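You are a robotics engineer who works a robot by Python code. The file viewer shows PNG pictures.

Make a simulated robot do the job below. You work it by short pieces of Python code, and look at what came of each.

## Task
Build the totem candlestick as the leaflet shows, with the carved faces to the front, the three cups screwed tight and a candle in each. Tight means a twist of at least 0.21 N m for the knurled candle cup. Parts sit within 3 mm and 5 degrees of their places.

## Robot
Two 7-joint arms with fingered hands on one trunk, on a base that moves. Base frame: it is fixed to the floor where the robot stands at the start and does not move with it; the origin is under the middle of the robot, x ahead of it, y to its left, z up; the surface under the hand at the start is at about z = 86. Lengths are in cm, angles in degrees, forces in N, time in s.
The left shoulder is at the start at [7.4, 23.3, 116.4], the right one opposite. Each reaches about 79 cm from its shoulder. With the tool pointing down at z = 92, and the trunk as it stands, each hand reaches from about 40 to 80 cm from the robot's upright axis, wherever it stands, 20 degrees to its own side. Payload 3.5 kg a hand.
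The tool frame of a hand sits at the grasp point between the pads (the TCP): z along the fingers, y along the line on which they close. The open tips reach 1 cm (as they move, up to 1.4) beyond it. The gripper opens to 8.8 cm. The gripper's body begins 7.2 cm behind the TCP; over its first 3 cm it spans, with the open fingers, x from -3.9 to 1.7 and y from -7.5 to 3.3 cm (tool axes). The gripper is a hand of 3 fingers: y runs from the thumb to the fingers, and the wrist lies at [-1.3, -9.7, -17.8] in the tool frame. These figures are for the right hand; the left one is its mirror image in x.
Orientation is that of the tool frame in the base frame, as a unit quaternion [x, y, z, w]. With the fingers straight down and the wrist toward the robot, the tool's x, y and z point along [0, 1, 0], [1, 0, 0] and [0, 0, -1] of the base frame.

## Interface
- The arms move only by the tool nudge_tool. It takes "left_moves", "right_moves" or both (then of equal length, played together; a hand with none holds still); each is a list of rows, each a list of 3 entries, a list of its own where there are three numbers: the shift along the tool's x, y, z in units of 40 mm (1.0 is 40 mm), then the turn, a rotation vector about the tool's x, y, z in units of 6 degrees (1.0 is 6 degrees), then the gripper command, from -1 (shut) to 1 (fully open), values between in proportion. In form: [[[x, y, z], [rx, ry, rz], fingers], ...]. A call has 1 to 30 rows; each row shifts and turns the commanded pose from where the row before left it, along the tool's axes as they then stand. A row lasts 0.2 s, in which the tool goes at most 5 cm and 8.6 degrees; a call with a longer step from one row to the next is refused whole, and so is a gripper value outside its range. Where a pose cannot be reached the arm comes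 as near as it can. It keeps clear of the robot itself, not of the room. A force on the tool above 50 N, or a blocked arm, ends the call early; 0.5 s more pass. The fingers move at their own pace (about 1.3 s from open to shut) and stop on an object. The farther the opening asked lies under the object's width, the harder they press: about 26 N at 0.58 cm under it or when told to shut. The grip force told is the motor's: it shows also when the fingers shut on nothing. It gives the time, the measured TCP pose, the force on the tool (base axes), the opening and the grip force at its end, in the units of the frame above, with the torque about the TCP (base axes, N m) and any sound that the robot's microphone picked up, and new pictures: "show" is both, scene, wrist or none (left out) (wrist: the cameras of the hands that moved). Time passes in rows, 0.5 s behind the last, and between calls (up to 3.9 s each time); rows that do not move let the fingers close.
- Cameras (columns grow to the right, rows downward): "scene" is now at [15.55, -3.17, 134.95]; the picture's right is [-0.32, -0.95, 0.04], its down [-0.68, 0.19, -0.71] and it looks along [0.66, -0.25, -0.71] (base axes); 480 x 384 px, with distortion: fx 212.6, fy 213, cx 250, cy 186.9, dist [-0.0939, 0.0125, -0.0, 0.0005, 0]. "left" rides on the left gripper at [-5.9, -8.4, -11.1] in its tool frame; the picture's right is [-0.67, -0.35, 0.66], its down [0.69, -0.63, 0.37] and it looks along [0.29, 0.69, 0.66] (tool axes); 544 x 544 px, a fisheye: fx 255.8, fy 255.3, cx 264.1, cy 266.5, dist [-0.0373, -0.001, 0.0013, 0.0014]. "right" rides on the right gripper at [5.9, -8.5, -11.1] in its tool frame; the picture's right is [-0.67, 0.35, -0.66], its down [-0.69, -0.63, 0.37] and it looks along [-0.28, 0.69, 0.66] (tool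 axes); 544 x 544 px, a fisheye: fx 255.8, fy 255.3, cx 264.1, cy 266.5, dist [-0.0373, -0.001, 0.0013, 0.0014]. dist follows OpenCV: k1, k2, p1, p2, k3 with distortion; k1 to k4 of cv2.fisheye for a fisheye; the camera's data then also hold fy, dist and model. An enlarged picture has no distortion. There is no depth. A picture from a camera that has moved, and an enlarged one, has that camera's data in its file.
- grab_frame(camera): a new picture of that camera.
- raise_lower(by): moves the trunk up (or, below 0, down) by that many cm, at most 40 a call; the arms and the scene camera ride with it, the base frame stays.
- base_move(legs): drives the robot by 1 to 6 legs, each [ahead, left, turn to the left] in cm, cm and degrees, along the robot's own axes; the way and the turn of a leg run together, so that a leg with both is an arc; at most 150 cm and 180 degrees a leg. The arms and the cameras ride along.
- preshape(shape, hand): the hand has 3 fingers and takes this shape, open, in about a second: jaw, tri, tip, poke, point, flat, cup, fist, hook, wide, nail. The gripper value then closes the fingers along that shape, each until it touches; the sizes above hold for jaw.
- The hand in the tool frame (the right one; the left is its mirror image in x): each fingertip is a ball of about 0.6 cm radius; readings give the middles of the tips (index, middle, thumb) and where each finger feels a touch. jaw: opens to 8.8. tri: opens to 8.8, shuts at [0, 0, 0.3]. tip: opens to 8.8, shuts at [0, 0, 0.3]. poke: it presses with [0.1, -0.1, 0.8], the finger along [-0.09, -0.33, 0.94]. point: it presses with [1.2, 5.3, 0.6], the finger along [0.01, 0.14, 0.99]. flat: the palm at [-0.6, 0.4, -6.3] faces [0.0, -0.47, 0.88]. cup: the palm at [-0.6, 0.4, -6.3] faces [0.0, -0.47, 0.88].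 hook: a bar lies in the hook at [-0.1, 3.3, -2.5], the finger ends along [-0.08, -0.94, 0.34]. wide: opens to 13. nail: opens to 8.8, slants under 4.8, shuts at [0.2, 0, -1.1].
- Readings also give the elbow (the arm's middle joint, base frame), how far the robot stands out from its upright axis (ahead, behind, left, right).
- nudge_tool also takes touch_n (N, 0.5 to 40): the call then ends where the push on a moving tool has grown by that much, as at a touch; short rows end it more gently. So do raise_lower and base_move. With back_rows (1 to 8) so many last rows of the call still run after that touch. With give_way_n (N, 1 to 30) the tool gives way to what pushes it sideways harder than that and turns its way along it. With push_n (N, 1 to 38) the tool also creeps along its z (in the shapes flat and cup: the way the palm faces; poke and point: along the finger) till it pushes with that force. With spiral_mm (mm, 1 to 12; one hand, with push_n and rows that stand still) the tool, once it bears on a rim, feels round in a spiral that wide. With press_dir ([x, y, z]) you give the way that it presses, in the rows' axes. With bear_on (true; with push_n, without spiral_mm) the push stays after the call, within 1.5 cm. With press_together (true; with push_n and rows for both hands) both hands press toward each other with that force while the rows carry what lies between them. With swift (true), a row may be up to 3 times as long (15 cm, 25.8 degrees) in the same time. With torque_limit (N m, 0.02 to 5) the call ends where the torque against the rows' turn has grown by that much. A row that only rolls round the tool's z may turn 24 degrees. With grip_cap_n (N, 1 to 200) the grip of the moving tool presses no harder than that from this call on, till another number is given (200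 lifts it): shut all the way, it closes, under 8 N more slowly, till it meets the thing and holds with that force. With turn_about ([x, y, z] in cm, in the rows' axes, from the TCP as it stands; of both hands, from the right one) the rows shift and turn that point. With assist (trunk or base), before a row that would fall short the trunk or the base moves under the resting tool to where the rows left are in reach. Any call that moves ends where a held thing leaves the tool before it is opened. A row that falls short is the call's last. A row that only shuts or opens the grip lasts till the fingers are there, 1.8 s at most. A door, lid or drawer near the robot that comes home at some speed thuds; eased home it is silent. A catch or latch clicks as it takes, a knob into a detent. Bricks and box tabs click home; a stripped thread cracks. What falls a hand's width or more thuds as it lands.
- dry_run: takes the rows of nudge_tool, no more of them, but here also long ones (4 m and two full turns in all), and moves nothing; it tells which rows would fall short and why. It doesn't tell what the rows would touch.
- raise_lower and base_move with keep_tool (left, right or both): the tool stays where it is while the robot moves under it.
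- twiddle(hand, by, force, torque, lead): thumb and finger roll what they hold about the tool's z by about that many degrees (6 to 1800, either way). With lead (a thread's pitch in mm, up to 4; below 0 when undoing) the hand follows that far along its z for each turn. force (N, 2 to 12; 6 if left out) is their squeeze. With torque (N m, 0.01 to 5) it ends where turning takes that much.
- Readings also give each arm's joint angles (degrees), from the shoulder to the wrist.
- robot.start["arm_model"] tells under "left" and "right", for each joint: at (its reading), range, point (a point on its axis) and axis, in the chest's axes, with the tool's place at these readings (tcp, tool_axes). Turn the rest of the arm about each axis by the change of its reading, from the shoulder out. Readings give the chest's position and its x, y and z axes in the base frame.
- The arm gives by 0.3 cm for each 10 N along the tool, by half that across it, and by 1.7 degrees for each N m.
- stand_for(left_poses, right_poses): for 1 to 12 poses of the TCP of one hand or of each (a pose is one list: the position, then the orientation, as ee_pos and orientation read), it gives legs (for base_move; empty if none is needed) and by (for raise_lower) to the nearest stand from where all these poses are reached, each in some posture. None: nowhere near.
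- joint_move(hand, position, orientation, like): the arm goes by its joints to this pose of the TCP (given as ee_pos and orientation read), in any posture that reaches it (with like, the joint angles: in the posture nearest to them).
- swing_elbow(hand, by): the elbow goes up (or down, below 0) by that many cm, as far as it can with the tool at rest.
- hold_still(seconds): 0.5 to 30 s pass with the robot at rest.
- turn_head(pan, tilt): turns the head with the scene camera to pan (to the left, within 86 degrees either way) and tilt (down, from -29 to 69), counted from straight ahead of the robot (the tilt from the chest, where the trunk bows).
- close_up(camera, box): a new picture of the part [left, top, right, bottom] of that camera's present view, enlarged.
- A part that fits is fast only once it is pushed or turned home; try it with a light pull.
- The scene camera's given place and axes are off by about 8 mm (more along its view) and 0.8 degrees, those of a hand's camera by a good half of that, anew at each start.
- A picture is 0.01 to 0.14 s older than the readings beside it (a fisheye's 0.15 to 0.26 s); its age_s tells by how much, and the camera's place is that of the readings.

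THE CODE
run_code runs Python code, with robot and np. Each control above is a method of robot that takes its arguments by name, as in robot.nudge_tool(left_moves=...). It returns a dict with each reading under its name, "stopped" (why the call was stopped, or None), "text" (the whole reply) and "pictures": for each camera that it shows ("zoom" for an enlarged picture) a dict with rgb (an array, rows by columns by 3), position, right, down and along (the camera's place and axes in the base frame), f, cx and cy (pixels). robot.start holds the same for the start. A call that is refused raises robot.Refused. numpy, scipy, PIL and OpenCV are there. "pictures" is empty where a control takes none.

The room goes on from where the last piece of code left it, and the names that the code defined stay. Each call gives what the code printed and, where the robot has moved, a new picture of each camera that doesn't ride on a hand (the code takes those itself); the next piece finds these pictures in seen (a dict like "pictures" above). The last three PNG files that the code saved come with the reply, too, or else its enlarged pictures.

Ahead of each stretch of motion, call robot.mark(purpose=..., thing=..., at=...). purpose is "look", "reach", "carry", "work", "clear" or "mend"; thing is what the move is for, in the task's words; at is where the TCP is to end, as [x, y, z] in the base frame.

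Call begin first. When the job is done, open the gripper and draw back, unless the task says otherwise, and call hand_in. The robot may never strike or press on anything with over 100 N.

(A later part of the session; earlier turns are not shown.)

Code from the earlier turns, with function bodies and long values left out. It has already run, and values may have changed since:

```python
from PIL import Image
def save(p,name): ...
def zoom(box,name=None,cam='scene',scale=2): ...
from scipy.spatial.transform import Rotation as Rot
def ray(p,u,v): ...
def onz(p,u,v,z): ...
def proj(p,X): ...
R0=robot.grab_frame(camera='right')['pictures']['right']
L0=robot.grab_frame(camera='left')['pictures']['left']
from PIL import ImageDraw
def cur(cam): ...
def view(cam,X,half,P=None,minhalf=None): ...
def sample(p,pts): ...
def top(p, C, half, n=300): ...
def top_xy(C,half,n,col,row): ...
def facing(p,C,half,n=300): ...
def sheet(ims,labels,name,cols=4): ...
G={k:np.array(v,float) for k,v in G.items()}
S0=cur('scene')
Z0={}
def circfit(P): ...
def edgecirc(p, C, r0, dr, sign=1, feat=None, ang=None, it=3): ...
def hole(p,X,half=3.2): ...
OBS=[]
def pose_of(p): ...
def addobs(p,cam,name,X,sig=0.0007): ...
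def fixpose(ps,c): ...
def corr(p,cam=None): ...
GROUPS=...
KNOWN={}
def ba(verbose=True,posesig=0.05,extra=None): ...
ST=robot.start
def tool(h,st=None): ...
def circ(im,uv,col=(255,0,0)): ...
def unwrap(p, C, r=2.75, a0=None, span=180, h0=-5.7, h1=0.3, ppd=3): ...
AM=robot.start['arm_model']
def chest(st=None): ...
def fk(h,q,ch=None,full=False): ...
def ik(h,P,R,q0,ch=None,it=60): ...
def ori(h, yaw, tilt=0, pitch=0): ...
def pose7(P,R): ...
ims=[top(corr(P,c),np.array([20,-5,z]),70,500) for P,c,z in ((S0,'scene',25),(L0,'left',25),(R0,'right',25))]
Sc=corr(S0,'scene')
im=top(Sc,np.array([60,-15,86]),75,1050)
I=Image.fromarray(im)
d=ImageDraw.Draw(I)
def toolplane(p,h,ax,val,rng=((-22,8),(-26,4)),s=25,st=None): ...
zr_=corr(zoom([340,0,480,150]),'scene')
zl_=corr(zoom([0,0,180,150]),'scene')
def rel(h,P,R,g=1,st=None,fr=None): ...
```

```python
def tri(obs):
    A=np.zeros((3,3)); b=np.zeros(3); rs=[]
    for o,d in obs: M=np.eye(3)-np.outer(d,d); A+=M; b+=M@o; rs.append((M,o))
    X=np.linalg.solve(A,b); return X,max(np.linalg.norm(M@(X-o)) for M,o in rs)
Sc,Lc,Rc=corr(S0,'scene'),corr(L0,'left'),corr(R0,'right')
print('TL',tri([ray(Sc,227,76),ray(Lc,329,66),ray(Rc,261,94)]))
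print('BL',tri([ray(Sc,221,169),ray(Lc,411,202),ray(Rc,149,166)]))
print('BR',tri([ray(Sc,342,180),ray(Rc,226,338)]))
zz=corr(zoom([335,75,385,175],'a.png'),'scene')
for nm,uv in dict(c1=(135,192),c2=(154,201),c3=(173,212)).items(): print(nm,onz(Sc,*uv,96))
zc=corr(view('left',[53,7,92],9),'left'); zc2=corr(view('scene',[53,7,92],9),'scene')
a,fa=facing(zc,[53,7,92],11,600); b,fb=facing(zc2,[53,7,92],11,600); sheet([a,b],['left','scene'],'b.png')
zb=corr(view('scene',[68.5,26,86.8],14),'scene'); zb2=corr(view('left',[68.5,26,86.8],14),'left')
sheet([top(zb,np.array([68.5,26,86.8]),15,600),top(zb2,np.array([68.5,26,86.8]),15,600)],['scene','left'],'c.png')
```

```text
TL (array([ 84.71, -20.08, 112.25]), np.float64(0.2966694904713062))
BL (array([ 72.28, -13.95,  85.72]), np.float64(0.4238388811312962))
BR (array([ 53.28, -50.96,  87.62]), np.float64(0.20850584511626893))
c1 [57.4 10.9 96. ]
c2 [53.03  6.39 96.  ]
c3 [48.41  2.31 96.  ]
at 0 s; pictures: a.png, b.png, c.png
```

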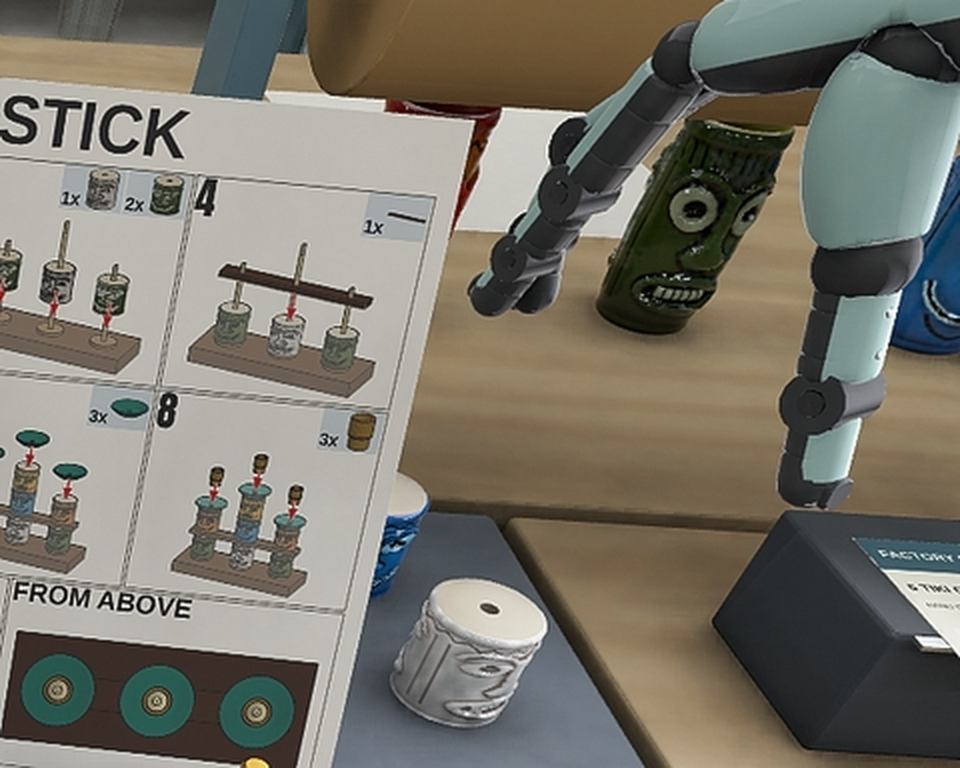

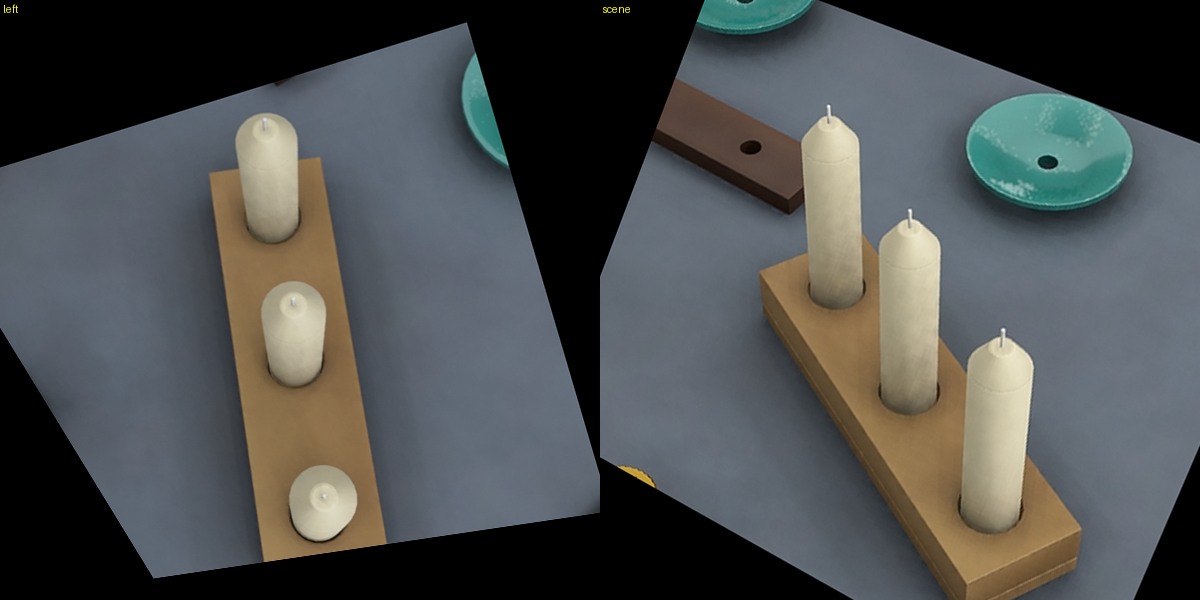

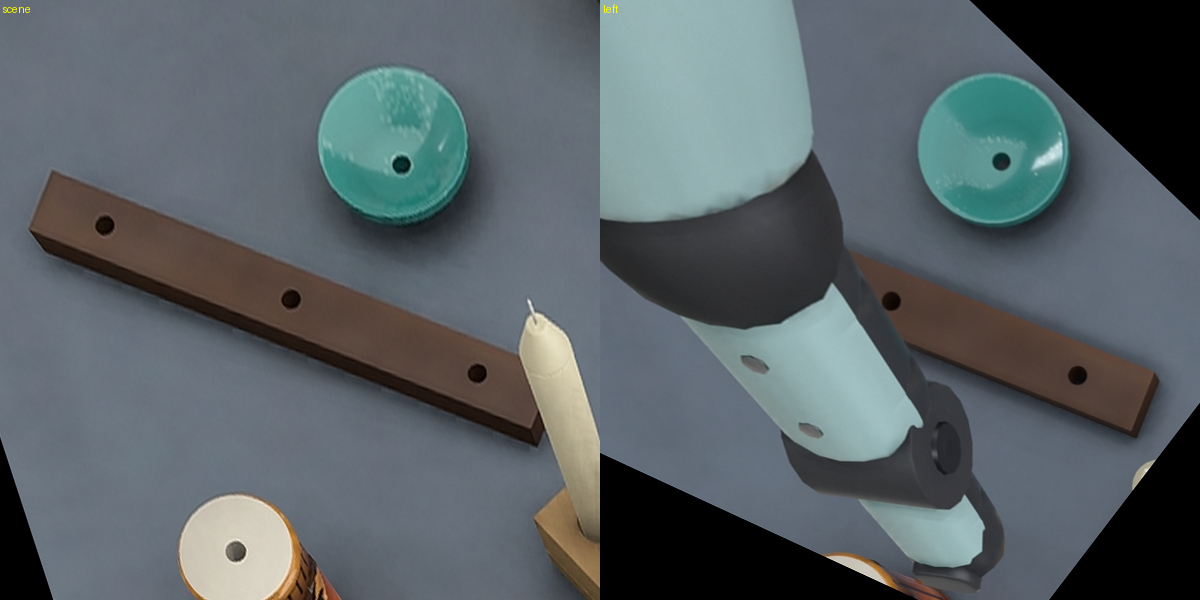

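```python
for i,(uvL,uvS) in enumerate([((265,129),(228,122)),((293,305),(310,226)),((324,497),(403,347))]):
    Xa,Xb=fa(*uvL),fb(*uvS); X,e=tri([(zc['position'],(Xa-zc['position'])/np.linalg.norm(Xa-zc['position'])),(zc2['position'],(Xb-zc2['position'])/np.linalg.norm(Xb-zc2['position']))]); G[f'can{i+1}']=X; print(X,e)
for nm,uv in dict(barL=(105,225),barM=(291,299),barR=(477,373)).items():
    C,r,e=edgecirc(zb,top_xy([68.5,26,87.0],15,600,*uv)-[0.15,0.1,0],0.5,0.25); G[nm]=C; print(nm,C,r,e)
print(np.linalg.norm(G['barL']-G['barR']),np.degrees(np.arctan2(*(G['barL']-G['barR'])[[1,0]])))
for k in ('cup1','cup2','cup3'):
    rs=[]
    for cam in ('scene','left','right'):
        if (cam,k) not in Z0: continue
        uv={('scene','cup1'):(119,125),('scene','cup2'):(126,129),('scene','cup3'):(126,130),('left','cup1'):(125,145),('left','cup2'):(125,149),('right','cup3'):(95,151)}[cam,k]
        X=top_xy(dict(cup1=[44.13,14.75,89.5],cup2=[38.75,.79,89.5],cup3=[31.63,-55.21,89.5])[k],5,250,*uv)
        C,r,e=edgecirc(Z0[cam,k],X,1.05,0.2); print(k,cam,C,round(r,3),round(e,3)); addobs(Z0[cam,k],cam,k,C,0.001)
GROUPS.append(['cup1','cup2','cup3'])
OBS[:]=[o for o in OBS]
KNOWN.clear()
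def extra(P,ni): return np.array([(np.linalg.norm(P[ni['tipL']]-P[ni['tipR']])-20)/0.03])
ba(['cup1','cup2','cup3','w1','tipL','tipM','tipR','white'],extra=extra)
zz=corr(zz['raw'],'scene')
for uv in ((431,500),(400,473),(410,514),(489,607)): print(onz(zz,uv[0]/2,uv[1]/2,91.45))
for uv in ((472,122),(713,622),(790,513),(808,748),(925,648)): print(uv,onz(zz,uv[0]/2,uv[1]/2,112.25),onz(zz,uv[0]/2,uv[1]/2,86),onz(zz,uv[0]/2,uv[1]/2,94))
```

```text
[55.96 10.43 97.31] 0.009740625183565827
[51.59  6.27 97.37] 0.005652193642075186
[47.28  2.14 97.25] 0.017923602512858385
barL [71.98 35.59 87.  ] 0.47164152127991765 0.008966382921889005
barM [68.31 26.32 87.  ] 0.47489768122122705 0.007010436043271617
barR [64.62 17.05 87.  ] 0.4712641598316973 0.007466853361315334
19.950583066508223 68.33459753088314
cup1 scene [44.14 14.96 89.5 ] 1.116 0.006
cup1 left [43.34 14.75 89.5 ] 1.091 0.005
cup2 scene [38.56  0.77 89.5 ] 1.116 0.005
cup2 left [37.75  0.81 89.5 ] 1.09 0.005
cup3 scene [ 31.44 -55.24  89.5 ] 1.109 0.008
cup3 right [ 30.54 -54.04  89.5 ] 1.068 0.009
scene [-0.5   0.4   0.27] [-0.17  0.21  0.27] sd [0.13 0.17 0.14] [0.22 0.2  0.29]
left [0.04 0.   0.12] [ 0.03 -0.21 -0.05] sd [0.18 0.16 0.17] [0.21 0.21 0.28]
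right [ 0.05  0.05 -0.61] [-0.09 -0.01 -0.27] sd [0.14 0.15 0.15] [0.2  0.2  0.29]
cup1 [43.46 14.55 89.8 ] sd [0.27 0.24 0.28]
cup2 [37.88  0.69 89.8 ] sd [0.26 0.21 0.28]
cup3 [ 30.41 -54.21  89.8 ] sd [0.29 0.24 0.28]
tipL [ 39.1  -19.   102.89] sd [0.25 0.2  0.25]
tipM [ 38.33 -28.97 108.39] sd [0.25 0.2  0.25]
tipR [ 37.55 -38.94 102.88] sd [0.26 0.2  0.25]
w1 [53.28 -9.5  86.72] sd [0.27 0.21 0.29]
white [ 59.64 -63.86  91.6 ] sd [0.33 0.29 0.27]
cost 22.84796285083908 n 53 worst [('right', 'footL', np.float64(1.7)), ('right', 'c4', np.float64(1.4)), ('scene', 'c4', np.float64(1.0)), ('right', 'footM', np.float64(1.0)), ('right', 'tipL', np.float64(0.8))] pose noise 0.007
[ 68.86 -67.89  91.45]
[ 71.63 -68.02  91.45]
[ 68.   -65.81  91.45]
[ 59.87 -64.15  91.45]
(472, 122) [ 67.39 -58.35 112.25] [ 128.17 -123.3    86.  ] [ 109.65 -103.5    94.  ]
(713, 622) [ 36.41 -40.04 112.25] [ 60.81 -83.5   86.  ] [ 53.38 -70.26  94.  ]
(790, 513) [ 39.92 -46.47 112.25] [ 68.43 -97.46  86.  ] [ 59.74 -81.92  94.  ]
(808, 748) [ 31.85 -38.3  112.25] [ 50.88 -79.7   86.  ] [ 45.08 -67.08  94.  ]
(925, 648) [ 34.01 -44.65 112.25] [ 55.59 -93.52  86.  ] [ 49.01 -78.62  94.  ]
at 0 s; pictures: none, as the robot has not moved
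```

```python
G['blue']=np.array([70.4,-65.9,91.55]); TZ=86.05
def seg(a,b,r0,r1=None,n=None):
    a,b=np.array(a,float),np.array(b,float); r1=r0 if r1 is None else r1
    n=n or max(2,int(np.linalg.norm(b-a)/(0.6*min(r0,r1)))+1); s=np.linspace(0,1,n)[:,None]
    return np.c_[a+s*(b-a),r0+s*(r1-r0)]
def handmodel(h,w):
    y=w/2+0.6
    parts=dict(fing=np.r_[seg([0.9,3.2,-6.3],[0.7,min(y+1.3,max(y,3.0)+0.6),-2.6],0.85),seg([0.7,min(y+1.3,max(y,3.0)+0.6),-2.6],[0.5,y,0.2],0.8,0.62),
        seg([-1.2,3.2,-6.3],[-1.1,min(y+1.3,max(y,3.0)+0.6),-2.6],0.85),seg([-1.1,min(y+1.3,max(y,3.0)+0.6),-2.6],[-0.9,y,0.25],0.8,0.62),
        seg([0.2,-3.3,-4.3],[0,-y,0.15],1.1,0.65)],
      body=np.r_[seg([0.4,-2,-7.3],[0.2,-3.3,-4.3],1.7,1.1),seg([0.6,2.3,-7],[0.2,-4.5,-10.5],1.4),seg([-1.1,2.3,-7],[-2.2,-4.5,-10.5],1.4),[[-1.3,-5.5,-12,3.9]],seg([-1.3,-7,-14],[-1.3,-9.7,-17.8],4.2,4.8)],
      cam=np.r_[[[6,-8.8,-12,2.3]],seg([6,-8.8,-12],[1,-6,-12],1.2)])
    if h=='left':
        for v in parts.values(): v[:,0]*=-1
    return parts
ENV={}
def cyl(name,xy,z0,z1,r): ENV[name]=('cyl',np.array(xy[:2],float),z0,z1,r)
def box(name,c,R,half): ENV[name]=('box',np.array(c,float),R,np.array(half,float))
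def Rz(a): return Rot.from_euler('z',a,degrees=True).as_matrix()
def dist(e,P):
    if e[0]=='cyl':
        dr=np.hypot(*(P[:,:2]-e[1]).T)-e[4]; dz=np.maximum(e[2]-P[:,2],P[:,2]-e[3]); d=np.c_[dr,dz]
    else: d=np.abs((P-e[1])@e[2])-e[3]
    return np.linalg.norm(np.maximum(d,0),axis=1)+np.minimum(d.max(1),0)
for s in 'LMR': cyl('rod'+s,G['tip'+s],88,G['tip'+s][2],0.4)
box('base',[*G['tipM'][:2],87.3],Rz(-4.45),[5.4,15,1.3])
for k in ['green1','green2','white','red1','red2','yellow','blue']: cyl(k,G[k],86,91.6,2.85)
for k in ['cup1','cup2','cup3']: cyl(k,G[k],86,89.9,1.45)
for k in ['can1','can2','can3']: cyl(k,G[k],86,98.2,1.1)
for k in ['pan1','pan2','pan3']: cyl(k,G[k],86,87.8,3.7)
box('rack',[51.6,6.3,87.2],Rz(43.7),[9,2.5,1.3])
u=np.array([0.407,0.9135,0]); v=np.array([12.6,-5.8,26.3]); v-=u*(u@v); v/=np.linalg.norm(v)
box('leaflet',np.mean([[72.1,-13.8,86],[54.7,-52.3,86],[84.7,-20.1,112.3],[67.4,-58.4,112.3]],0),np.c_[np.cross(u,v),u,v],[0.5,21.3,15])
box('coasters',[53.5,-88,90],Rz(-21),[6,7.5,4.5])
def clearance(h,P,R,w=6,q=None,skip=(),held=None,ch=None,n=3):
    parts={k:np.c_[v[:,:3]@R.T+P,v[:,3]] for k,v in handmodel(h,w).items()}
    if held is not None: parts['held']=np.c_[held[:,:3]@R.T+P,held[:,3]]
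    if q is not None:
        pts=fk(h,q,ch,True)[2]; parts['fore']=seg(pts[3],P+R@np.array([-1.3 if h=='right' else 1.3,-9.7,-17.8]),6,4.8); parts['upper']=seg(pts[1],pts[3],6.5)
    out=[]
    for pn,S in parts.items():
        if pn not in('fing','held'): out.append((round(float((S[:,2]-S[:,3]).min()-TZ),1),pn,'table'))
        for en,e in ENV.items():
            if en in skip and pn in('fing','held'): continue
            out.append((round(float((dist(e,S[:,:3])-S[:,3]).min()),1),pn,en))
    return sorted(out)[:n]
q0=ST['right_joint angles']
for nm,P,yaws in [('w1',G['w1'],(-70,-50,-30)),('w2',G['w2'],(-10,10,30)),('w3',G['w3'],(-30,-10,10)),('rodL',[*G['tipL'][:2],89.3],(-70,-55,-40)),('rodM',[*G['tipM'][:2],89.3],(-60,-45,-30)),('rodR',[*G['tipR'][:2],89.3],(-45,-25,-5))]:
    for yw in yaws:
        R=ori('right',yw,30); q,e,m=ik('right',np.array(P),R,q0)
        t=robot.dry_run(right_moves=[rel('right',P,R)])['text'].split('\n')[0]
        print(nm,yw,q.round(),round(e,1),clearance('right',np.array(P),R,6,q,skip=('base',)),t[:230])
```

```text
w1 -70 [-65. 146.  65. 111.  88. -96. 171.] 25.7 [(1.4, 'cam', 'can3'), (2.4, 'fore', 'rodL'), (3.4, 'body', 'table')] every row is in reach
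w1 -50 [-65. 146.  67. 114.  70. -88. 171.] 24.0 [(0.5, 'fore', 'rodL'), (2.4, 'cam', 'can3'), (3.2, 'fore', 'rodM')] every row is in reach
w1 -30 [-65. 146.  62. 114.  47. -65. 171.] 20.9 [(-2.2, 'fore', 'rodL'), (0.5, 'body', 'rodL'), (1.2, 'fore', 'rodM')] every row is in reach
w2 -10 [-65. 146.  31.  91.  99.  15.  59.] 5.1 [(-1.0, 'fore', 'rodR'), (0.8, 'body', 'rodR'), (3.4, 'body', 'table')] every row is in reach
w2 10 [ 33.  63. -24.  87. 107. -58.  24.] 0.0 [(0.2, 'fore', 'rodR'), (3.2, 'fing', 'leaflet'), (3.4, 'body', 'table')] every row is in reach
w2 30 [ 42.  58. -26.  71. 126. -78.   2.] 0.0 [(0.9, 'fore', 'rodR'), (3.4, 'body', 'table'), (3.6, 'fing', 'leaflet')] every row is in reach
w3 -30 [ 13.  88. -27. 103.  65. -30.  85.] 0.0 [(2.0, 'cam', 'rodR'), (3.0, 'body', 'base'), (3.0, 'fing', 'leaflet')] every row is in reach
w3 -10 [ 25.  90. -40.  91. 124. -27.  14.] 0.0 [(2.3, 'body', 'green2'), (2.6, 'fing', 'leaflet'), (3.1, 'cam', 'rodR')] every row is in reach
w3 10 [ 31.  82. -39.  76. 147. -52. -12.] 0.0 [(2.5, 'fing', 'leaflet'), (2.7, 'body', 'green2'), (3.4, 'body', 'table')] every row is in reach
rodL -70 [ -65.  146.   62.  138.   87. -110.  171.] 18.5 [(1.7, 'body', 'rodL'), (2.3, 'fing', 'rodL'), (3.4, 'body', 'base')] right hand would fall short: row 1 (row 1: joint 1, 4 at its end (1 is at the shoulder); short by 15.8 cm and 35.0 degrees; another posture of the arm reaches the last pose; with assist the robot looks for a place from which the r
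rodL -55 [ -65.  146.   64.  141.   74. -110.  171.] 16.6 [(1.7, 'body', 'rodL'), (2.3, 'fing', 'rodL'), (3.4, 'body', 'base')] right hand would fall short: row 1 (row 1: joint 1, 4 at its end (1 is at the shoulder); short by 14.5 cm and 26.0 degrees; the last pose is in reach with the trunk moved by 5.0 cm; with assist the robot looks for a place from whi
rodL -40 [-65. 146.  61. 143.  53. -96. 171.] 14.0 [(1.7, 'body', 'rodL'), (2.3, 'fing', 'rodL'), (3.3, 'body', 'rodM')] right hand would fall short: row 1 (row 1: joint 1, 4 at its end (1 is at the shoulder); short by 12.0 cm and 17.0 degrees; the last pose is in reach with the trunk moved by 5.0 cm; with assist the robot looks for a place from whi
rodM -60 [   4.   45.  -13.  143.   47. -126.  150.] 3.2 [(-0.3, 'upper', 'table'), (0.2, 'fore', 'table'), (1.7, 'body', 'rodM')] right hand would fall short: row 1 (row 1: joint 2, 4 at its end (1 is at the shoulder); short by 13.7 cm and 31.0 degrees; another posture of the arm reaches the last pose; with assist the robot looks for a place from which the r
rodM -45 [  6.  78. -22. 143.  44. -91. 151.] 3.5 [(1.7, 'body', 'rodM'), (2.3, 'fing', 'rodM'), (3.4, 'body', 'base')] right hand would fall short: row 1 (row 1: joint 2, 4 at its end (1 is at the shoulder); short by 11.7 cm and 21.0 degrees; another posture of the arm reaches the last pose; with assist the robot looks for a place from which the r
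rodM -30 [ 19.  99. -42. 143.  30. -58. 147.] 1.5 [(1.7, 'body', 'rodM'), (2.3, 'fing', 'rodM'), (3.2, 'body', 'rodR')] every row is in reach
rodR -45 [ 47. 113. -82. 141.  17. -50. 167.] 0.0 [(1.7, 'body', 'rodR'), (2.3, 'fing', 'rodR'), (3.4, 'body', 'base')] every row is in reach
rodR -25 [-24. 130. -21. 130. 129.  31.  12.] 0.0 [(1.7, 'body', 'rodR'), (2.3, 'fing', 'rodR'), (3.4, 'body', 'base')] every row is in reach
rodR -5 [  97.  116. -130.  122.  153.   -7.  -26.] 0.0 [(1.7, 'body', 'rodR'), (2.3, 'fing', 'rodR'), (3.4, 'body', 'base')] every row is in reach
at 0 s; pictures: scene
```

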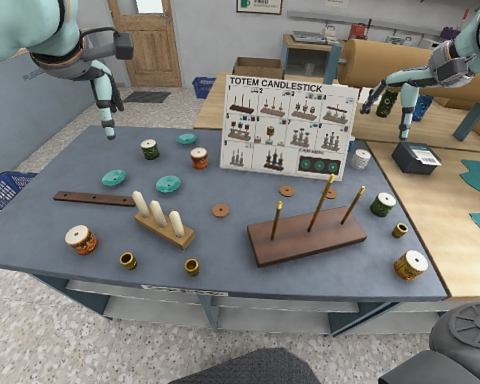

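```python
R00=np.array([[0,1,0],[1,0,0],[0,0,-1.]]).T
def ypr(h,R):
    e=Rot.from_matrix(R@R00.T).as_euler('ZXY',degrees=True); return np.array([e[0],e[1]*(1 if h=='right' else -1),e[2]])
def rowsfor(h,poses,fr=None):
    fr=fr or tool(h); rows=[]
    for P,R,g in poses: rows.append(rel(h,P,R,float(g),fr=fr)); fr=(np.array(P,float),R)
    return rows
def emu(h,wps,dz=0,base=(0,0,0)):
    Rb=Rz(base[2]); t=np.array([base[0],base[1],dz])
    poses=[(Rb.T@(np.array(w[:3])-t),Rb.T@ori(h,*w[3:5]),1) for w in wps]
    return robot.dry_run(**{h+'_moves':rowsfor(h,poses)})['text'].split('\n')[0]
def W(P,yaw,tilt,z=None): return [P[0],P[1],P[2] if z is None else z,yaw,tilt]
seqs=dict(
 a=('right',[W(G['w3'],-20,30,97),W(G['w3'],-20,30),W(G['w3'],-20,30,106),W(G['tipR'],-20,30,106),W(G['tipR'],-20,30,89.3),W(G['tipR'],-20,30,108),W(G['w2'],15,30,108),W(G['w2'],15,30),W(G['w2'],15,30,112),W(G['tipM'],-30,30,112),W(G['tipM'],-30,30,89.3)]),
 b=('right',[W(G['green2'],-50,30,100),W(G['green2'],-50,30,90),W(G['green2'],-50,30,110),W(G['tipR'],-20,30,110),W(G['tipR'],-20,30,93),W(G['tipR'],-20,30,108),W(G['white'],-20,30,105),W(G['white'],-20,30,90),W(G['white'],-20,30,105),W(G['tipM'],-33,30,116),W(G['tipM'],-33,30,93)]),
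 c=('left',[W(G['w1'],-30,30,102),W(G['w1'],-30,30),W(G['w1'],-30,30,106),W(G['tipL'],0,30,106),W(G['tipL'],0,30,89.3)]))
for dz in (0,5,10,15):
    for k,(h,wps) in seqs.items(): print(dz,k,emu(h,wps,dz)[:300])
for yw in (-60,-45,-30,0,20,40,60):
    R=ori('left',yw,30); q,e,m=ik('left',G['w1'],R,ST['left_joint angles']); print(yw,q.round(),e.round(1),clearance('left',G['w1'],R,6,q))
```

```text
0 a right hand would fall short: row 11 (row 11: joint 2, 4 at its end (1 is at the shoulder); short by 22.5 cm and 0.0 degrees; another posture of the arm reaches the last pose; with assist the robot looks for a place from which the rows are in reach)
0 b right hand would fall short: row 7, 8, 9, 11 (row 7: the arm is stretched; short by 2.0 cm and 0.0 degrees; another posture of the arm reaches the last pose; with assist the robot looks for a place from which the rows are in reach)
0 c every row is in reach
5 a right hand would fall short: row 10, 11 (row 10: joint 4 at its end (1 is at the shoulder); short by 1.4 cm and 4.0 degrees; another posture of the arm reaches the last pose; with assist the robot looks for a place from which the rows are in reach)
5 b right hand would fall short: row 7, 8, 9, 11 (row 7: the arm is stretched; short by 1.9 cm and 0.0 degrees; another posture of the arm reaches the last pose; with assist the robot looks for a place from which the rows are in reach)
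5 c every row is in reach
10 a right hand would fall short: row 10, 11 (row 10: joint 4 at its end (1 is at the shoulder); short by 1.9 cm and 5.0 degrees; another posture of the arm reaches the last pose; with assist the robot looks for a place from which the rows are in reach)
10 b right hand would fall short: row 2, 7, 8, 9, 10, 11 (row 2: joint 1 at its end (1 is at the shoulder); short by 2.3 cm and 0.0 degrees; another posture of the arm reaches the last pose; with assist the robot looks for a place from which the rows are in reach)
10 c every row is in reach
15 a right hand would fall short: row 8, 9, 10, 11 (row 8: joint 1, 2 at its end (1 is at the shoulder); short by 21.1 cm and 0.0 degrees; another posture of the arm reaches the last pose; with assist the robot looks for a place from which the rows are in reach)
15 b right hand would fall short: row 2, 3, 5, 7, 8, 9, 10, 11 (row 2: joint 1 at its end (1 is at the shoulder); short by 7.3 cm and 0.0 degrees; another posture of the arm reaches the last pose; with assist the robot looks for a place from which the rows are in reach)
15 c every row is in reach
-60 [ 68.   9. -37.  51. 105. -81.   7.] 0.0 [(-1.8, 'fore', 'can2'), (-0.1, 'fore', 'can1'), (1.1, 'body', 'can2')]
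-45 [ 63.  15. -42.  67.  91. -70.  27.] 0.0 [(-1.9, 'fore', 'can2'), (-1.2, 'body', 'can2'), (0.8, 'fore', 'can3')]
-30 [ 61.  19. -47.  79.  74. -63.  52.] 0.0 [(-1.1, 'body', 'can2'), (-1.1, 'body', 'can3'), (-1.1, 'fore', 'can2')]
0 [ 64.  22. -60.  91.  47. -73. 110.] 0.0 [(-1.6, 'body', 'can3'), (-0.4, 'fore', 'can3'), (3.4, 'body', 'table')]
20 [ 71.  19. -70.  91.  47. -90. 145.] 0.0 [(1.9, 'body', 'can3'), (2.4, 'fore', 'can3'), (3.4, 'body', 'table')]
40 [  60.    4.  -55.   84.   38. -115.  156.] 0.0 [(3.4, 'body', 'table'), (3.8, 'upper', 'table'), (4.3, 'fore', 'cup2')]
60 [  54.  -14.  -39.   71.   19. -127.  163.] 0.0 [(0.9, 'body', 'rodL'), (0.9, 'fore', 'rodL'), (2.1, 'upper', 'table')]
at 0 s; pictures: scene
```

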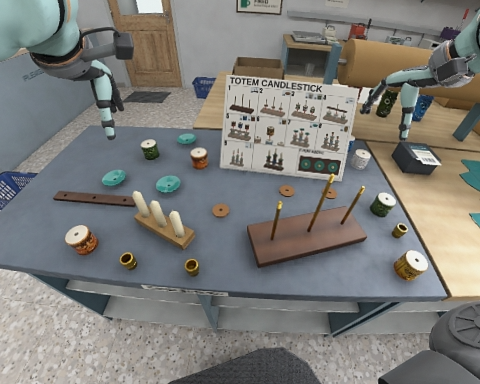

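```python
def chest_at(base,dz=0):
    c,Rc_=chest(robot.start); Rb=Rz(base[2]); return Rb@c+np.array([base[0],base[1],dz]),Rb@Rc_
QN=dict(right=[35,50,-35,90,100,-50,30],left=[35,50,-35,90,100,-50,30])
def check(h,nm,P,yw,tl,ch,skip=(),w=6,q0=None):
    P=np.array(P,float); R=ori(h,yw,tl); q,e,m=ik(h,P,R,q0 if q0 is not None else QN[h],ch)
    print(h[0],nm,yw,tl,q.round(),round(e,1),'elbow',fk(h,q,ch,True)[2][3].round(),clearance(h,P,R,w,q,skip=('base',)+tuple(skip),ch=ch,n=4)); return q
for b in [(-8,-23,-4)]:
  for dz in (0,6):
    ch=chest_at(b,dz); print(b,dz)
    check('left','w1',G['w1'],35,28,ch); check('left','rodL',[*G['tipL'][:2],89.3],20,28,ch)
    check('right','w3',G['w3'],-20,28,ch); check('right','rodR',[*G['tipR'][:2],89.3],-20,28,ch)
    check('right','w2',G['w2'],10,28,ch); check('right','rodM',[*G['tipM'][:2],89.3],-35,28,ch)
    check('right','green2',G['green2']-[0,0,1.3],-45,28,ch,['green2']); check('right','rodR',[*G['tipR'][:2],93.4],-15,28,ch)
    check('right','white',G['white']-[0,0,1.3],-22,28,ch,['white']); check('right','rodM',[*G['tipM'][:2],93.4],-35,28,ch);check('right','rodMtop',[*G['tipM'][:2],116],-35,28,ch)
```

```text
(-8, -23, -4) 0
l w1 35 28 [ 43.  36. -32.  99.  43. -93. 121.] 0.0 elbow [20. 13. 96.] [(3.1, 'upper', 'table'), (3.5, 'body', 'table'), (3.6, 'fore', 'table'), (4.5, 'body', 'can3')]
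l rodL 20 28 [  37.   30.  -38.  126.   48. -114.  129.] 0.0 elbow [17. 11. 92.] [(-0.6, 'upper', 'table'), (-0.1, 'fore', 'table'), (1.5, 'body', 'rodL'), (2.3, 'fing', 'rodL')]
r w3 -20 28 [ 45.  47. -38.  98.  55. -69.  94.] 0.0 elbow [ 14. -67.  99.] [(2.1, 'cam', 'rodR'), (2.8, 'fing', 'leaflet'), (3.0, 'body', 'green2'), (3.2, 'body', 'base')]
r rodR -20 28 [ 34.  47. -36. 129.  53. -94. 117.] 0.0 elbow [ 10. -68.  96.] [(1.5, 'body', 'rodR'), (2.3, 'fing', 'rodR'), (3.5, 'body', 'base'), (3.8, 'upper', 'table')]
r w2 10 28 [ 63.  31. -47.  70.  79. -56.  50.] 0.0 elbow [ 23. -58. 102.] [(2.3, 'fore', 'rodR'), (3.3, 'fing', 'leaflet'), (3.5, 'body', 'table'), (4.8, 'body', 'rodR')]
r rodM -35 28 [  37.   15.  -40.  121.   40. -126.  135.] 0.0 elbow [ 13. -52.  89.] [(-3.2, 'upper', 'table'), (-2.7, 'fore', 'table'), (-2.3, 'fore', 'yellow'), (0.3, 'upper', 'yellow')]
r green2 -45 28 [ 23.  63. -21. 126.  55. -91. 128.] 0.0 elbow [  4. -74. 101.] [(1.7, 'body', 'green2'), (4.0, 'fing', 'cup3'), (4.6, 'body', 'cup3'), (7.0, 'body', 'table')]
r rodR -15 28 [ 42.  55. -36. 131.  63. -91. 116.] 0.0 elbow [ 12. -70. 101.] [(1.5, 'body', 'rodR'), (2.3, 'fing', 'rodR'), (6.2, 'cam', 'rodR'), (7.6, 'body', 'base')]
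r white -22 28 [ 60.  52. -35.  53.  88. -55.  44.] 0.0 elbow [ 18. -67. 106.] [(1.7, 'body', 'white'), (3.6, 'fing', 'blue'), (7.0, 'body', 'table'), (7.2, 'body', 'blue')]
r rodM -35 28 [  43.   16.  -39.  123.   54. -139.  146.] 0.0 elbow [ 16. -52.  92.] [(-3.1, 'fore', 'yellow'), (-2.3, 'upper', 'yellow'), (-1.0, 'upper', 'table'), (-0.5, 'fore', 'table')]
r rodMtop -35 28 [ 115.   53.  -70.  120.  109. -113.  169.] 0.0 elbow [ 22. -60. 129.] [(7.1, 'fing', 'rodM'), (10.9, 'body', 'rodM'), (14.0, 'fing', 'rodR'), (14.7, 'fing', 'rodL')]
(-8, -23, -4) 6
l w1 35 28 [ 37.  30. -31.  93.  32. -83. 115.] 0.0 elbow [18. 11. 98.] [(3.5, 'body', 'table'), (4.5, 'body', 'can3'), (5.5, 'body', 'rack'), (5.6, 'cam', 'rodL')]
l rodL 20 28 [  28.   26.  -38.  120.   33. -100.  118.] 0.0 elbow [13. 10. 95.] [(1.5, 'body', 'rodL'), (2.2, 'upper', 'table'), (2.3, 'fing', 'rodL'), (2.7, 'fore', 'table')]
r w3 -20 28 [ 40.  41. -37.  92.  47. -62.  88.] 0.0 elbow [ 13. -65. 102.] [(2.1, 'cam', 'rodR'), (2.8, 'fing', 'leaflet'), (3.0, 'body', 'green2'), (3.2, 'body', 'base')]
r rodR -20 28 [ 26.  41. -35. 123.  41. -85. 107.] 0.0 elbow [  7. -65.  98.] [(1.5, 'body', 'rodR'), (2.3, 'fing', 'rodR'), (3.5, 'body', 'base'), (5.7, 'fore', 'yellow')]
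r w2 10 28 [ 60.  27. -47.  62.  77. -49.  41.] 0.0 elbow [ 22. -56. 105.] [(1.9, 'fore', 'rodR'), (3.3, 'fing', 'leaflet'), (3.5, 'body', 'table'), (4.8, 'body', 'rodR')]
r rodM -35 28 [  28.   13.  -40.  115.   25. -110.  125.] 0.0 elbow [  9. -52.  93.] [(0.5, 'upper', 'table'), (1.0, 'fore', 'table'), (1.5, 'body', 'rodM'), (1.8, 'fore', 'yellow')]
r green2 -45 28 [ 17.  54. -20. 121.  43. -85. 120.] 0.0 elbow [  2. -71. 102.] [(1.7, 'body', 'green2'), (4.0, 'fing', 'cup3'), (4.6, 'body', 'cup3'), (7.0, 'body', 'table')]
r rodR -15 28 [ 32.  48. -36. 127.  51. -85. 108.] 0.0 elbow [  9. -68. 102.] [(1.5, 'body', 'rodR'), (2.3, 'fing', 'rodR'), (6.2, 'cam', 'rodR'), (7.6, 'body', 'base')]
r white -22 28 [ 58.  46. -34.  44.  87. -48.  34.] 0.0 elbow [ 19. -65. 109.] [(1.7, 'body', 'white'), (3.6, 'fing', 'blue'), (7.0, 'body', 'table'), (7.2, 'body', 'blue')]
r rodM -35 28 [  34.   15.  -40.  119.   35. -121.  132.] 0.0 elbow [ 11. -52.  95.] [(1.5, 'body', 'rodM'), (1.5, 'fore', 'yellow'), (2.0, 'upper', 'table'), (2.0, 'upper', 'yellow')]
r rodMtop -35 28 [ 112.   52.  -77.  125.   99. -107.  171.] 0.8 elbow [ 23. -60. 133.] [(7.1, 'fing', 'rodM'), (10.9, 'body', 'rodM'), (14.0, 'fing', 'rodR'), (14.7, 'fing', 'rodL')]
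at 0 s; pictures: none, as the robot has not moved
```

```python
def ik(h,P,R,q0,ch=None,it=80,ez=None):
    lo,hi=np.array(AM[h]['range']).T; q=np.array(q0,float)
    for _ in range(it):
        p,r,pts,axs=fk(h,q,ch,True)
        e=np.r_[P-p,20*Rot.from_matrix(R@r.T).as_rotvec()]
        J=np.r_[np.cross(axs,p-pts).T,20*axs.T]
        Ji=J.T@np.linalg.inv(J@J.T+0.5*np.eye(6)); N=np.eye(7)-np.linalg.pinv(J)@J
        m=np.minimum(q-lo,hi-q); g=np.where(m<20,np.sign((lo+hi)/2-q)*(20-m)/20,0)*0.1
        if ez is not None:
            je=np.r_[np.cross(axs[:3],pts[3]-pts[:3])[:,2],0,0,0,0]; n=N@je; g=g+np.clip((ez-pts[3][2])*0.01,-.1,.1)*n/(np.linalg.norm(n)+1e-6)
        dq=np.degrees(Ji@e+N@g); dq*=min(1,15/max(1e-9,np.abs(dq).max()))
        q=np.clip(q+dq,lo+1,hi-1)
        if np.linalg.norm(e)<0.03 and np.abs(dq).max()<0.3: break
    return q,np.linalg.norm(e),np.minimum(q-lo,hi-q).min()
def check(h,nm,P,yw,tl,ch,skip=(),w=6,q0=None,ez=114):
    P=np.array(P,float); R=ori(h,yw,tl); q,e,m=ik(h,P,R,q0 if q0 is not None else QN[h],ch,ez=ez)
    print(h[0],nm,yw,tl,q.round(),round(e,1),'elbow',fk(h,q,ch,True)[2][3].round(),clearance(h,P,R,w,q,skip=('base',)+tuple(skip),ch=ch,n=3)); return q
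for b in [(-8,-23,-4),(-12,-23,-4)]:
    ch=chest_at(b,0); print(b)
    check('left','w1',G['w1'],35,28,ch); check('left','rodL',[*G['tipL'][:2],89.3],20,28,ch)
    check('right','w3',G['w3'],-20,28,ch); check('right','rodR',[*G['tipR'][:2],89.3],-20,28,ch)
    check('right','w2',G['w2'],10,28,ch); check('right','rodM',[*G['tipM'][:2],89.3],-35,28,ch)
    check('right','green2',G['green2']-[0,0,1.3],-45,28,ch,['green2']); check('right','rodR',[*G['tipR'][:2],93.4],-15,28,ch)
    check('right','white',G['white']-[0,0,1.3],-22,28,ch,['white']); check('right','rodM',[*G['tipM'][:2],93.4],-35,28,ch);check('right','rodMtop',[*G['tipM'][:2],116],-35,28,ch)
robot.mark(purpose='look',thing='floor beside the table',at=ST['right_ee_pos'])
r=robot.turn_head(pan=-70,tilt=62); ST=r; print(r['text'])
```

```text
(-8, -23, -4)
l w1 35 28 [ 80.  57. -89. 101.  52. -71. 154.] 0.0 elbow [ 27.  16. 113.] [(3.5, 'body', 'table'), (4.5, 'body', 'can3'), (5.5, 'body', 'rack')]
l rodL 20 28 [ 77.  53. -84. 128.  54. -93. 164.] 0.0 elbow [ 27.  15. 111.] [(1.5, 'body', 'rodL'), (2.3, 'fing', 'rodL'), (3.5, 'body', 'base')]
r w3 -20 28 [ 78.  62. -87. 100.  49. -45. 122.] 0.0 elbow [ 19. -68. 113.] [(2.1, 'cam', 'rodR'), (2.8, 'fing', 'leaflet'), (3.0, 'body', 'green2')]
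r rodR -20 28 [ 74.  67. -84. 131.  45. -72. 147.] 0.0 elbow [ 17. -70. 113.] [(1.5, 'body', 'rodR'), (2.3, 'fing', 'rodR'), (3.5, 'body', 'base')]
r w2 10 28 [ 88.  40. -95.  70. 100. -24.  50.] 0.0 elbow [ 26. -58. 113.] [(3.0, 'fore', 'rodR'), (3.3, 'fing', 'leaflet'), (3.5, 'body', 'table')]
r rodM -35 28 [  75.   40.  -79.  122.   62. -111.  171.] 1.7 elbow [ 24. -60. 108.] [(1.5, 'body', 'rodM'), (2.3, 'fing', 'rodM'), (3.4, 'body', 'rodR')]
r green2 -45 28 [ 51.  84. -60. 128.  51. -74. 147.] 0.0 elbow [  7. -76. 113.] [(1.7, 'body', 'green2'), (4.0, 'fing', 'cup3'), (4.6, 'body', 'cup3')]
r rodR -15 28 [ 69.  71. -71. 132.  56. -71. 132.] 0.0 elbow [ 15. -72. 113.] [(1.5, 'body', 'rodR'), (2.3, 'fing', 'rodR'), (6.2, 'cam', 'rodR')]
r white -22 28 [ 78.  61. -83.  53. 118. -33.  37.] 0.0 elbow [ 20. -68. 113.] [(1.7, 'body', 'white'), (3.6, 'fing', 'blue'), (7.0, 'body', 'table')]
r rodM -35 28 [  77.   41.  -73.  125.   70. -117.  171.] 1.7 elbow [ 24. -60. 109.] [(1.5, 'body', 'rodM'), (2.3, 'fing', 'rodM'), (3.4, 'body', 'rodR')]
r rodMtop -35 28 [  99.   44.  -50.  119.  116. -140.  171.] 2.8 elbow [ 25. -58. 122.] [(7.1, 'fing', 'rodM'), (10.9, 'body', 'rodM'), (14.0, 'fing', 'rodR')]
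(-12, -23, -4)
l w1 35 28 [ 83.  53. -91.  90.  54. -63. 147.] 0.0 elbow [ 24.  14. 113.] [(3.5, 'body', 'table'), (4.5, 'body', 'can3'), (5.5, 'body', 'rack')]
l rodL 20 28 [ 80.  53. -85. 120.  53. -84. 158.] 0.0 elbow [ 24.  14. 112.] [(1.5, 'body', 'rodL'), (2.3, 'fing', 'rodL'), (3.5, 'body', 'base')]
r w3 -20 28 [ 81.  57. -89.  88.  55. -39. 114.] 0.0 elbow [ 17. -66. 113.] [(2.1, 'cam', 'rodR'), (2.8, 'fing', 'leaflet'), (3.0, 'body', 'green2')]
r rodR -20 28 [ 76.  65. -83. 122.  48. -67. 140.] 0.0 elbow [ 14. -69. 113.] [(1.5, 'body', 'rodR'), (2.3, 'fing', 'rodR'), (3.5, 'body', 'base')]
r w2 10 28 [  91.   32. -103.   52.  135.  -24.   21.] 0.0 elbow [ 23. -54. 113.] [(1.8, 'fore', 'rodR'), (3.3, 'fing', 'leaflet'), (3.5, 'body', 'table')]
r rodM -35 28 [  81.   40.  -83.  114.   61. -100.  170.] 0.0 elbow [ 21. -59. 110.] [(1.5, 'body', 'rodM'), (2.3, 'fing', 'rodM'), (3.4, 'body', 'rodR')]
r green2 -45 28 [ 59.  80. -66. 119.  53. -71. 143.] 0.0 elbow [  6. -75. 113.] [(1.7, 'body', 'green2'), (4.0, 'fing', 'cup3'), (4.6, 'body', 'cup3')]
r rodR -15 28 [ 72.  67. -72. 123.  58. -66. 126.] 0.0 elbow [ 13. -71. 113.] [(1.5, 'body', 'rodR'), (2.3, 'fing', 'rodR'), (6.2, 'cam', 'rodR')]
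r white -22 28 [ 83.  45. -94.  23. 149. -41.  14.] 0.0 elbow [ 20. -61. 112.] [(1.7, 'body', 'white'), (3.6, 'fing', 'blue'), (7.0, 'body', 'table')]
r rodM -35 28 [  81.   42.  -76.  117.   67. -106.  168.] 0.0 elbow [ 21. -59. 111.] [(1.5, 'body', 'rodM'), (2.3, 'fing', 'rodM'), (3.4, 'body', 'rodR')]
r rodMtop -35 28 [  92.   38.  -42.  111.  110. -145.  171.] 0.2 elbow [ 22. -56. 118.] [(7.1, 'fing', 'rodM'), (10.9, 'body', 'rodM'), (14.0, 'fing', 'rodR')]
clock: 1.6
left_ee_pos: [53.56, 7.73, 116.99]
left_orientation: [0.707, 0.707, -0.001, -0.002]
left_wrist_force: [0.2, -1.2, 0.1]
left_wrist_torque: [-0.02, -0.02, -0.02]
left_gripper_width: 8.78
left_gripper_force: 0.0
left_shape: jaw
left_fingertips: [[-0.52, 4.89, 0.24], [0.84, 5.04, 0.31], [0.09, -5.0, 0.07]]
left_joint angles: [103.1, 48.6, -54.2, 97.5, 112.8, -122.5, 109.2]
left_elbow: [34.73, 34.28, 123.96]
right_ee_pos: [40.59, -38.64, 117.19]
right_orientation: [0.707, 0.707, 0.0, -0.001]
right_wrist_force: [0.9, 0.1, 0.2]
right_wrist_torque: [-0.03, 0.01, 0.05]
right_gripper_width: 8.76
right_gripper_force: 0.0
right_shape: jaw
right_fingertips: [[0.52, 4.94, 0.2], [-0.86, 5.02, 0.35], [-0.03, -4.97, 0.13]]
right_joint angles: [39.2, 137.6, -21.2, 117.3, 139.2, -58.3, 35.4]
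right_elbow: [2.16, -45.63, 135.47]
trunk travel left (down, up): [-22.5, 23.0]
robot x, y, heading: [0.19, -0.05, 0.4]
stands out: [59.9, 23.0, 40.8, 52.9]
chest position: [1.53, -0.12, 114.74]
chest axes: [[0.9898, 0.0001, -0.1423], [0.0, 1.0, 0.001], [0.1423, -0.0009, 0.9898]]
head pan, tilt: [-69.9, 61.9]
at 2 s; pictures: scene
```

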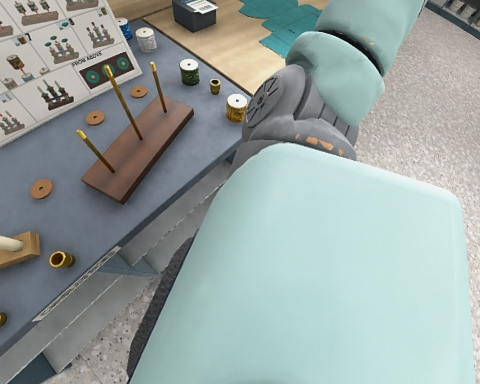

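```python
def obs_holes(cam,names,P=None,sig=0.0007,show=None,half=1.5):
    P=P or cur(cam); Pc=corr(P,cam); ims=[];lab=[]
    for k in names:
        uv=proj(Pc,G[k])[0]
        if (cam!='scene' and np.hypot(*(uv-[264,266]))>262) or (cam=='scene' and not(8<uv[0]<472 and 8<uv[1]<376)): print(k,'out of view'); continue
        z=view(cam,G[k],3.2,Pc); zc=corr(z); C,r,e=hole(zc,G[k],half)
        ok=e<0.012 and 0.41<r<0.5
        print(cam,k,'d',C[:2]-G[k][:2],round(r,3),round(e,3),'ok' if ok else 'REJ')
        if ok: addray(zc,cam,k,C,sig)
        ims.append(top(zc,G[k],4,200)); lab.append(k)
    if show and ims: sheet(ims,lab,show,6)
def addray(zc,cam,name,X,sig=0.0007):
    ps=pose_of(zc['raw']); Rr=np.c_[zc['right'],zc['down'],zc['along']]; d=Rr.T@(np.array(X)-zc['position'])
    OBS.append(dict(cam=cam,ps=ps,name=name,d=d/np.linalg.norm(d),sig=sig))
S1=cur('scene')
obs_holes('scene',['w1','w2','w3','green2','yellow','white','blue'],S1,show='a.png')
z=view('scene',G['blue']-[0,0,2.7],4.5,S1); im,a0=unwrap(corr(z),G['blue'],r=2.65); Image.fromarray(im).save('b.png')
ba(['w1','w2','w3','tipL','tipM','tipR','white','blue'],extra=extra)
ch=chest_at((-10,-22,-4),0)
for q0 in ([80,50,-85,110,55,-80,150],[80,50,-85,110,-70,80,20]):
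    check('left','w1',G['w1'],35,28,ch,q0=q0); check('left','rodL',[*G['tipL'][:2],89.3],20,28,ch,q0=q0)
    check('right','w3',G['w3'],-20,28,ch,q0=q0)
    check('right','w2',G['w2'],10,28,ch,q0=q0); check('right','rodM',[*G['tipM'][:2],89.3],-30,28,ch,q0=q0)
    check('right','white',G['white']-[0,0,1.3],-22,28,ch,['white'],q0=q0); check('right','rodMtop',[*G['tipM'][:2],116],-30,28,ch,q0=q0);check('right','rodMtop',[*G['tipM'][:2],111],0,0,ch,q0=q0)
```

```text
scene w1 d [-0.26  0.24] 0.462 0.003 ok
scene w2 d [-0.27  0.26] 0.461 0.003 ok
scene w3 d [-0.28  0.29] 0.461 0.005 ok
scene green2 d [-0.27  0.29] 0.458 0.004 ok
scene yellow d [-0.27  0.28] 0.458 0.004 ok
scene white d [-0.32  0.31] 0.459 0.005 ok
scene blue d [-0.23  0.63] 0.457 0.006 ok
scene [-0.5   0.45  0.36] [-0.39  0.14  0.15] sd [0.1  0.13 0.13] [0.14 0.16 0.2 ]
left [0.1  0.01 0.2 ] [-0.17 -0.16 -0.03] sd [0.15 0.15 0.15] [0.16 0.17 0.24]
right [-0.01  0.08 -0.54] [-0.17 -0.17 -0.4 ] sd [0.13 0.14 0.13] [0.19 0.15 0.22]
blue [ 70.62 -65.64  91.51] sd [19.59 18.74 12.85]
tipL [ 39.11 -18.8  102.97] sd [0.16 0.14 0.24]
tipM [ 38.31 -28.78 108.48] sd [0.17 0.14 0.23]
tipR [ 37.52 -38.75 102.97] sd [0.19 0.14 0.24]
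w1 [53.32 -9.32 86.78] sd [0.19 0.15 0.27]
w2 [ 54.84 -31.07  86.78] sd [0.21 0.17 0.27]
w3 [ 49.97 -44.05  86.78] sd [0.22 0.18 0.27]
white [ 59.57 -63.71  91.67] sd [0.29 0.24 0.26]
cost 25.368191510291595 n 60 worst [('right', 'footL', np.float64(1.8)), ('right', 'c4', np.float64(1.4)), ('right', 'footM', np.float64(1.0)), ('scene', 'c4', np.float64(1.0)), ('right', 'tipL', np.float64(0.9))] pose noise 0.019
l w1 35 28 [ 83.  54. -91.  95.  53. -67. 151.] 0.0 elbow [ 26.  15. 113.] [(3.5, 'body', 'table'), (4.4, 'body', 'can3'), (5.4, 'body', 'rack')]
l rodL 20 28 [ 80.  52. -86. 123.  54. -89. 162.] 0.0 elbow [ 26.  14. 112.] [(1.7, 'body', 'rodL'), (2.3, 'fing', 'rodL'), (3.5, 'body', 'base')]
r w3 -20 28 [ 79.  61. -89.  94.  52. -41. 117.] 0.0 elbow [ 18. -67. 114.] [(2.0, 'cam', 'rodR'), (2.9, 'fing', 'leaflet'), (3.1, 'body', 'base')]
r w2 10 28 [ 89.  38. -97.  62. 116. -24.  35.] 0.0 elbow [ 24. -56. 113.] [(2.3, 'fore', 'rodR'), (3.4, 'fing', 'leaflet'), (3.5, 'body', 'table')]
r rodM -30 28 [ 81.  45. -85. 120.  58. -96. 167.] 0.0 elbow [ 22. -60. 111.] [(1.3, 'body', 'rodM'), (2.3, 'fing', 'rodM'), (3.5, 'body', 'base')]
r white -22 28 [ 82.  55. -91.  40. 137. -34.  23.] 0.0 elbow [ 20. -64. 113.] [(1.7, 'body', 'white'), (3.7, 'fing', 'blue'), (7.1, 'body', 'table')]
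r rodMtop -30 28 [  90.   41.  -40.  116.  111. -143.  168.] 0.0 elbow [ 24. -57. 117.] [(7.0, 'fing', 'rodM'), (10.9, 'body', 'rodM'), (14.3, 'fing', 'rodR')]
r rodMtop 0 0 [  88.   35.  -42.  109.  113. -145.  127.] 0.0 elbow [ 25. -55. 115.] [(3.4, 'fing', 'rodM'), (6.4, 'body', 'rodM'), (11.6, 'fing', 'rodL')]
l w1 35 28 [  90.   53. -101.   95. -160.   63.  -57.] 0.0 elbow [ 26.  14. 116.] [(3.5, 'body', 'table'), (4.4, 'body', 'can3'), (5.4, 'body', 'rack')]
l rodL 20 28 [  97.   50. -104.  123. -163.   80.  -52.] 4.5 elbow [ 27.  12. 119.] [(1.7, 'body', 'rodL'), (2.3, 'fing', 'rodL'), (3.5, 'body', 'base')]
r w3 -20 28 [  82.   61.  -93.   94. -149.   39.  -80.] 0.0 elbow [ 18. -66. 115.] [(2.0, 'cam', 'rodR'), (2.9, 'fing', 'leaflet'), (3.1, 'body', 'base')]
r w2 10 28 [ 102.   33. -124.   62.  -10.   13.  164.] 0.0 elbow [ 25. -52. 118.] [(2.1, 'fore', 'rodR'), (3.4, 'fing', 'leaflet'), (3.5, 'body', 'table')]
r rodM -30 28 [ 100.   43. -106.  120. -163.   83.  -48.] 3.5 elbow [ 24. -57. 120.] [(1.3, 'body', 'rodM'), (2.3, 'fing', 'rodM'), (3.5, 'body', 'base')]
r white -22 28 [  79.   55.  -83.   40.  -70.   37. -171.] 0.7 elbow [ 20. -64. 112.] [(1.7, 'body', 'white'), (3.7, 'fing', 'blue'), (7.1, 'body', 'table')]
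r rodMtop -30 28 [  96.   47.  -48.  117. -163.  129. -110.] 0.9 elbow [ 23. -59. 121.] [(7.0, 'fing', 'rodM'), (10.9, 'body', 'rodM'), (14.3, 'fing', 'rodR')]
r rodMtop 0 0 [  95.   42.  -53.  110. -161.  127. -149.] 0.0 elbow [ 24. -57. 119.] [(3.4, 'fing', 'rodM'), (6.4, 'body', 'rodM'), (11.6, 'fing', 'rodL')]
at 2 s; pictures: a.png, b.png
```

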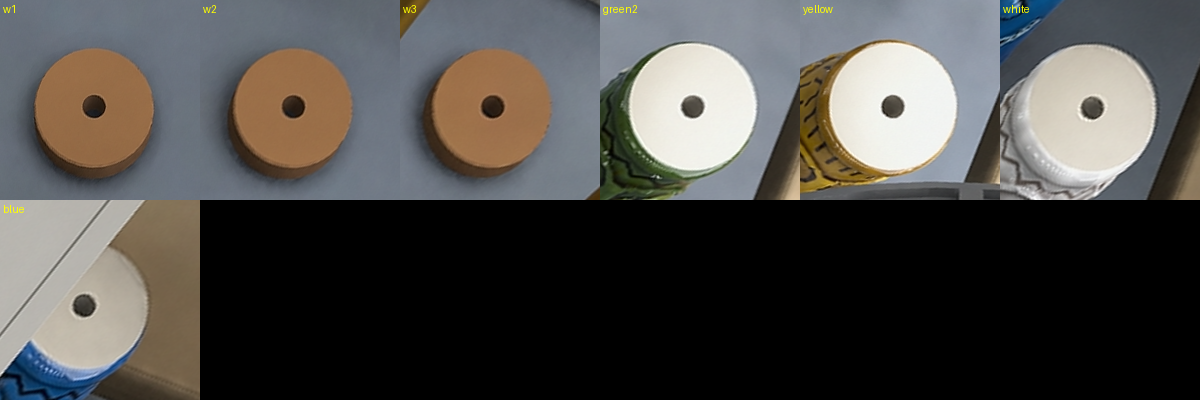

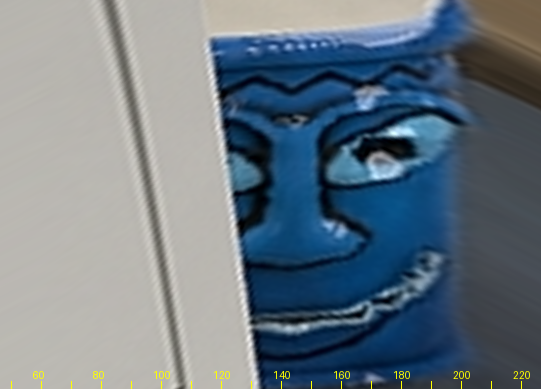

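```python
GROUPS[2].append('blue')
def brief(r,hs=('left','right')):
    global ST; ST=r
    print('t',r['clock'],'stopped:',r['stopped'])
    known=('clock','left_','right_','trunk','robot x','stands','chest','head pan')
    for l in r['text'].split('\n'):
        if not l.startswith(known) and l.strip(): print('  >',l)
    for h in hs:
        P,R=tool(h,r); print(h,P,'ypr',ypr(h,R),'F',r[h+'_wrist_force'],'T',r[h+'_wrist_torque'],'w',r[h+'_gripper_width'],r[h+'_gripper_force'],'q',r[h+'_joint angles'],'elb',r[h+'_elbow'])
        ex={k:v for k,v in r.items() if k.startswith(h+'_') and k[len(h)+1:] not in('ee_pos','orientation','wrist_force','wrist_torque','gripper_width','gripper_force','shape','fingertips','joint angles','elbow')}
        if ex: print('   ',ex)
    print('chest',r['chest position'],'base',r['robot x, y, heading'],'trunk',r['trunk travel left (down, up)'])
    return r
robot.mark(purpose='reach',thing='stand in front of the candlestick base',at=[28,-64,117])
r=robot.turn_head(pan=-8,tilt=40)
r=brief(robot.base_move(legs=[[-9,-23.5,-4]]))
```

```text
t 5.8 stopped: None
left [ 44.26 -19.84 116.99] ypr [-4.13 -0.08  0.08] F [0.4, -0.1, 0.0] T [0.01, 0.04, 0.0] w 8.78 0.1 q [103.1, 48.6, -54.2, 97.5, 112.7, -122.5, 109.1] elb [27.15, 7.71, 124.12]
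right [ 28.07 -65.16 117.13] ypr [-4.21  0.08  0.08] F [0.2, 0.4, -0.4] T [0.0, 0.01, -0.03] w 8.77 0.0 q [38.9, 137.5, -21.0, 117.2, 139.1, -58.3, 35.6] elb [-10.46, -69.34, 135.69]
chest [-8.24, -23.94, 114.74] base [-9.48, -23.7, -4.1] trunk [-22.5, 23.0]
at 6 s; pictures: scene
```

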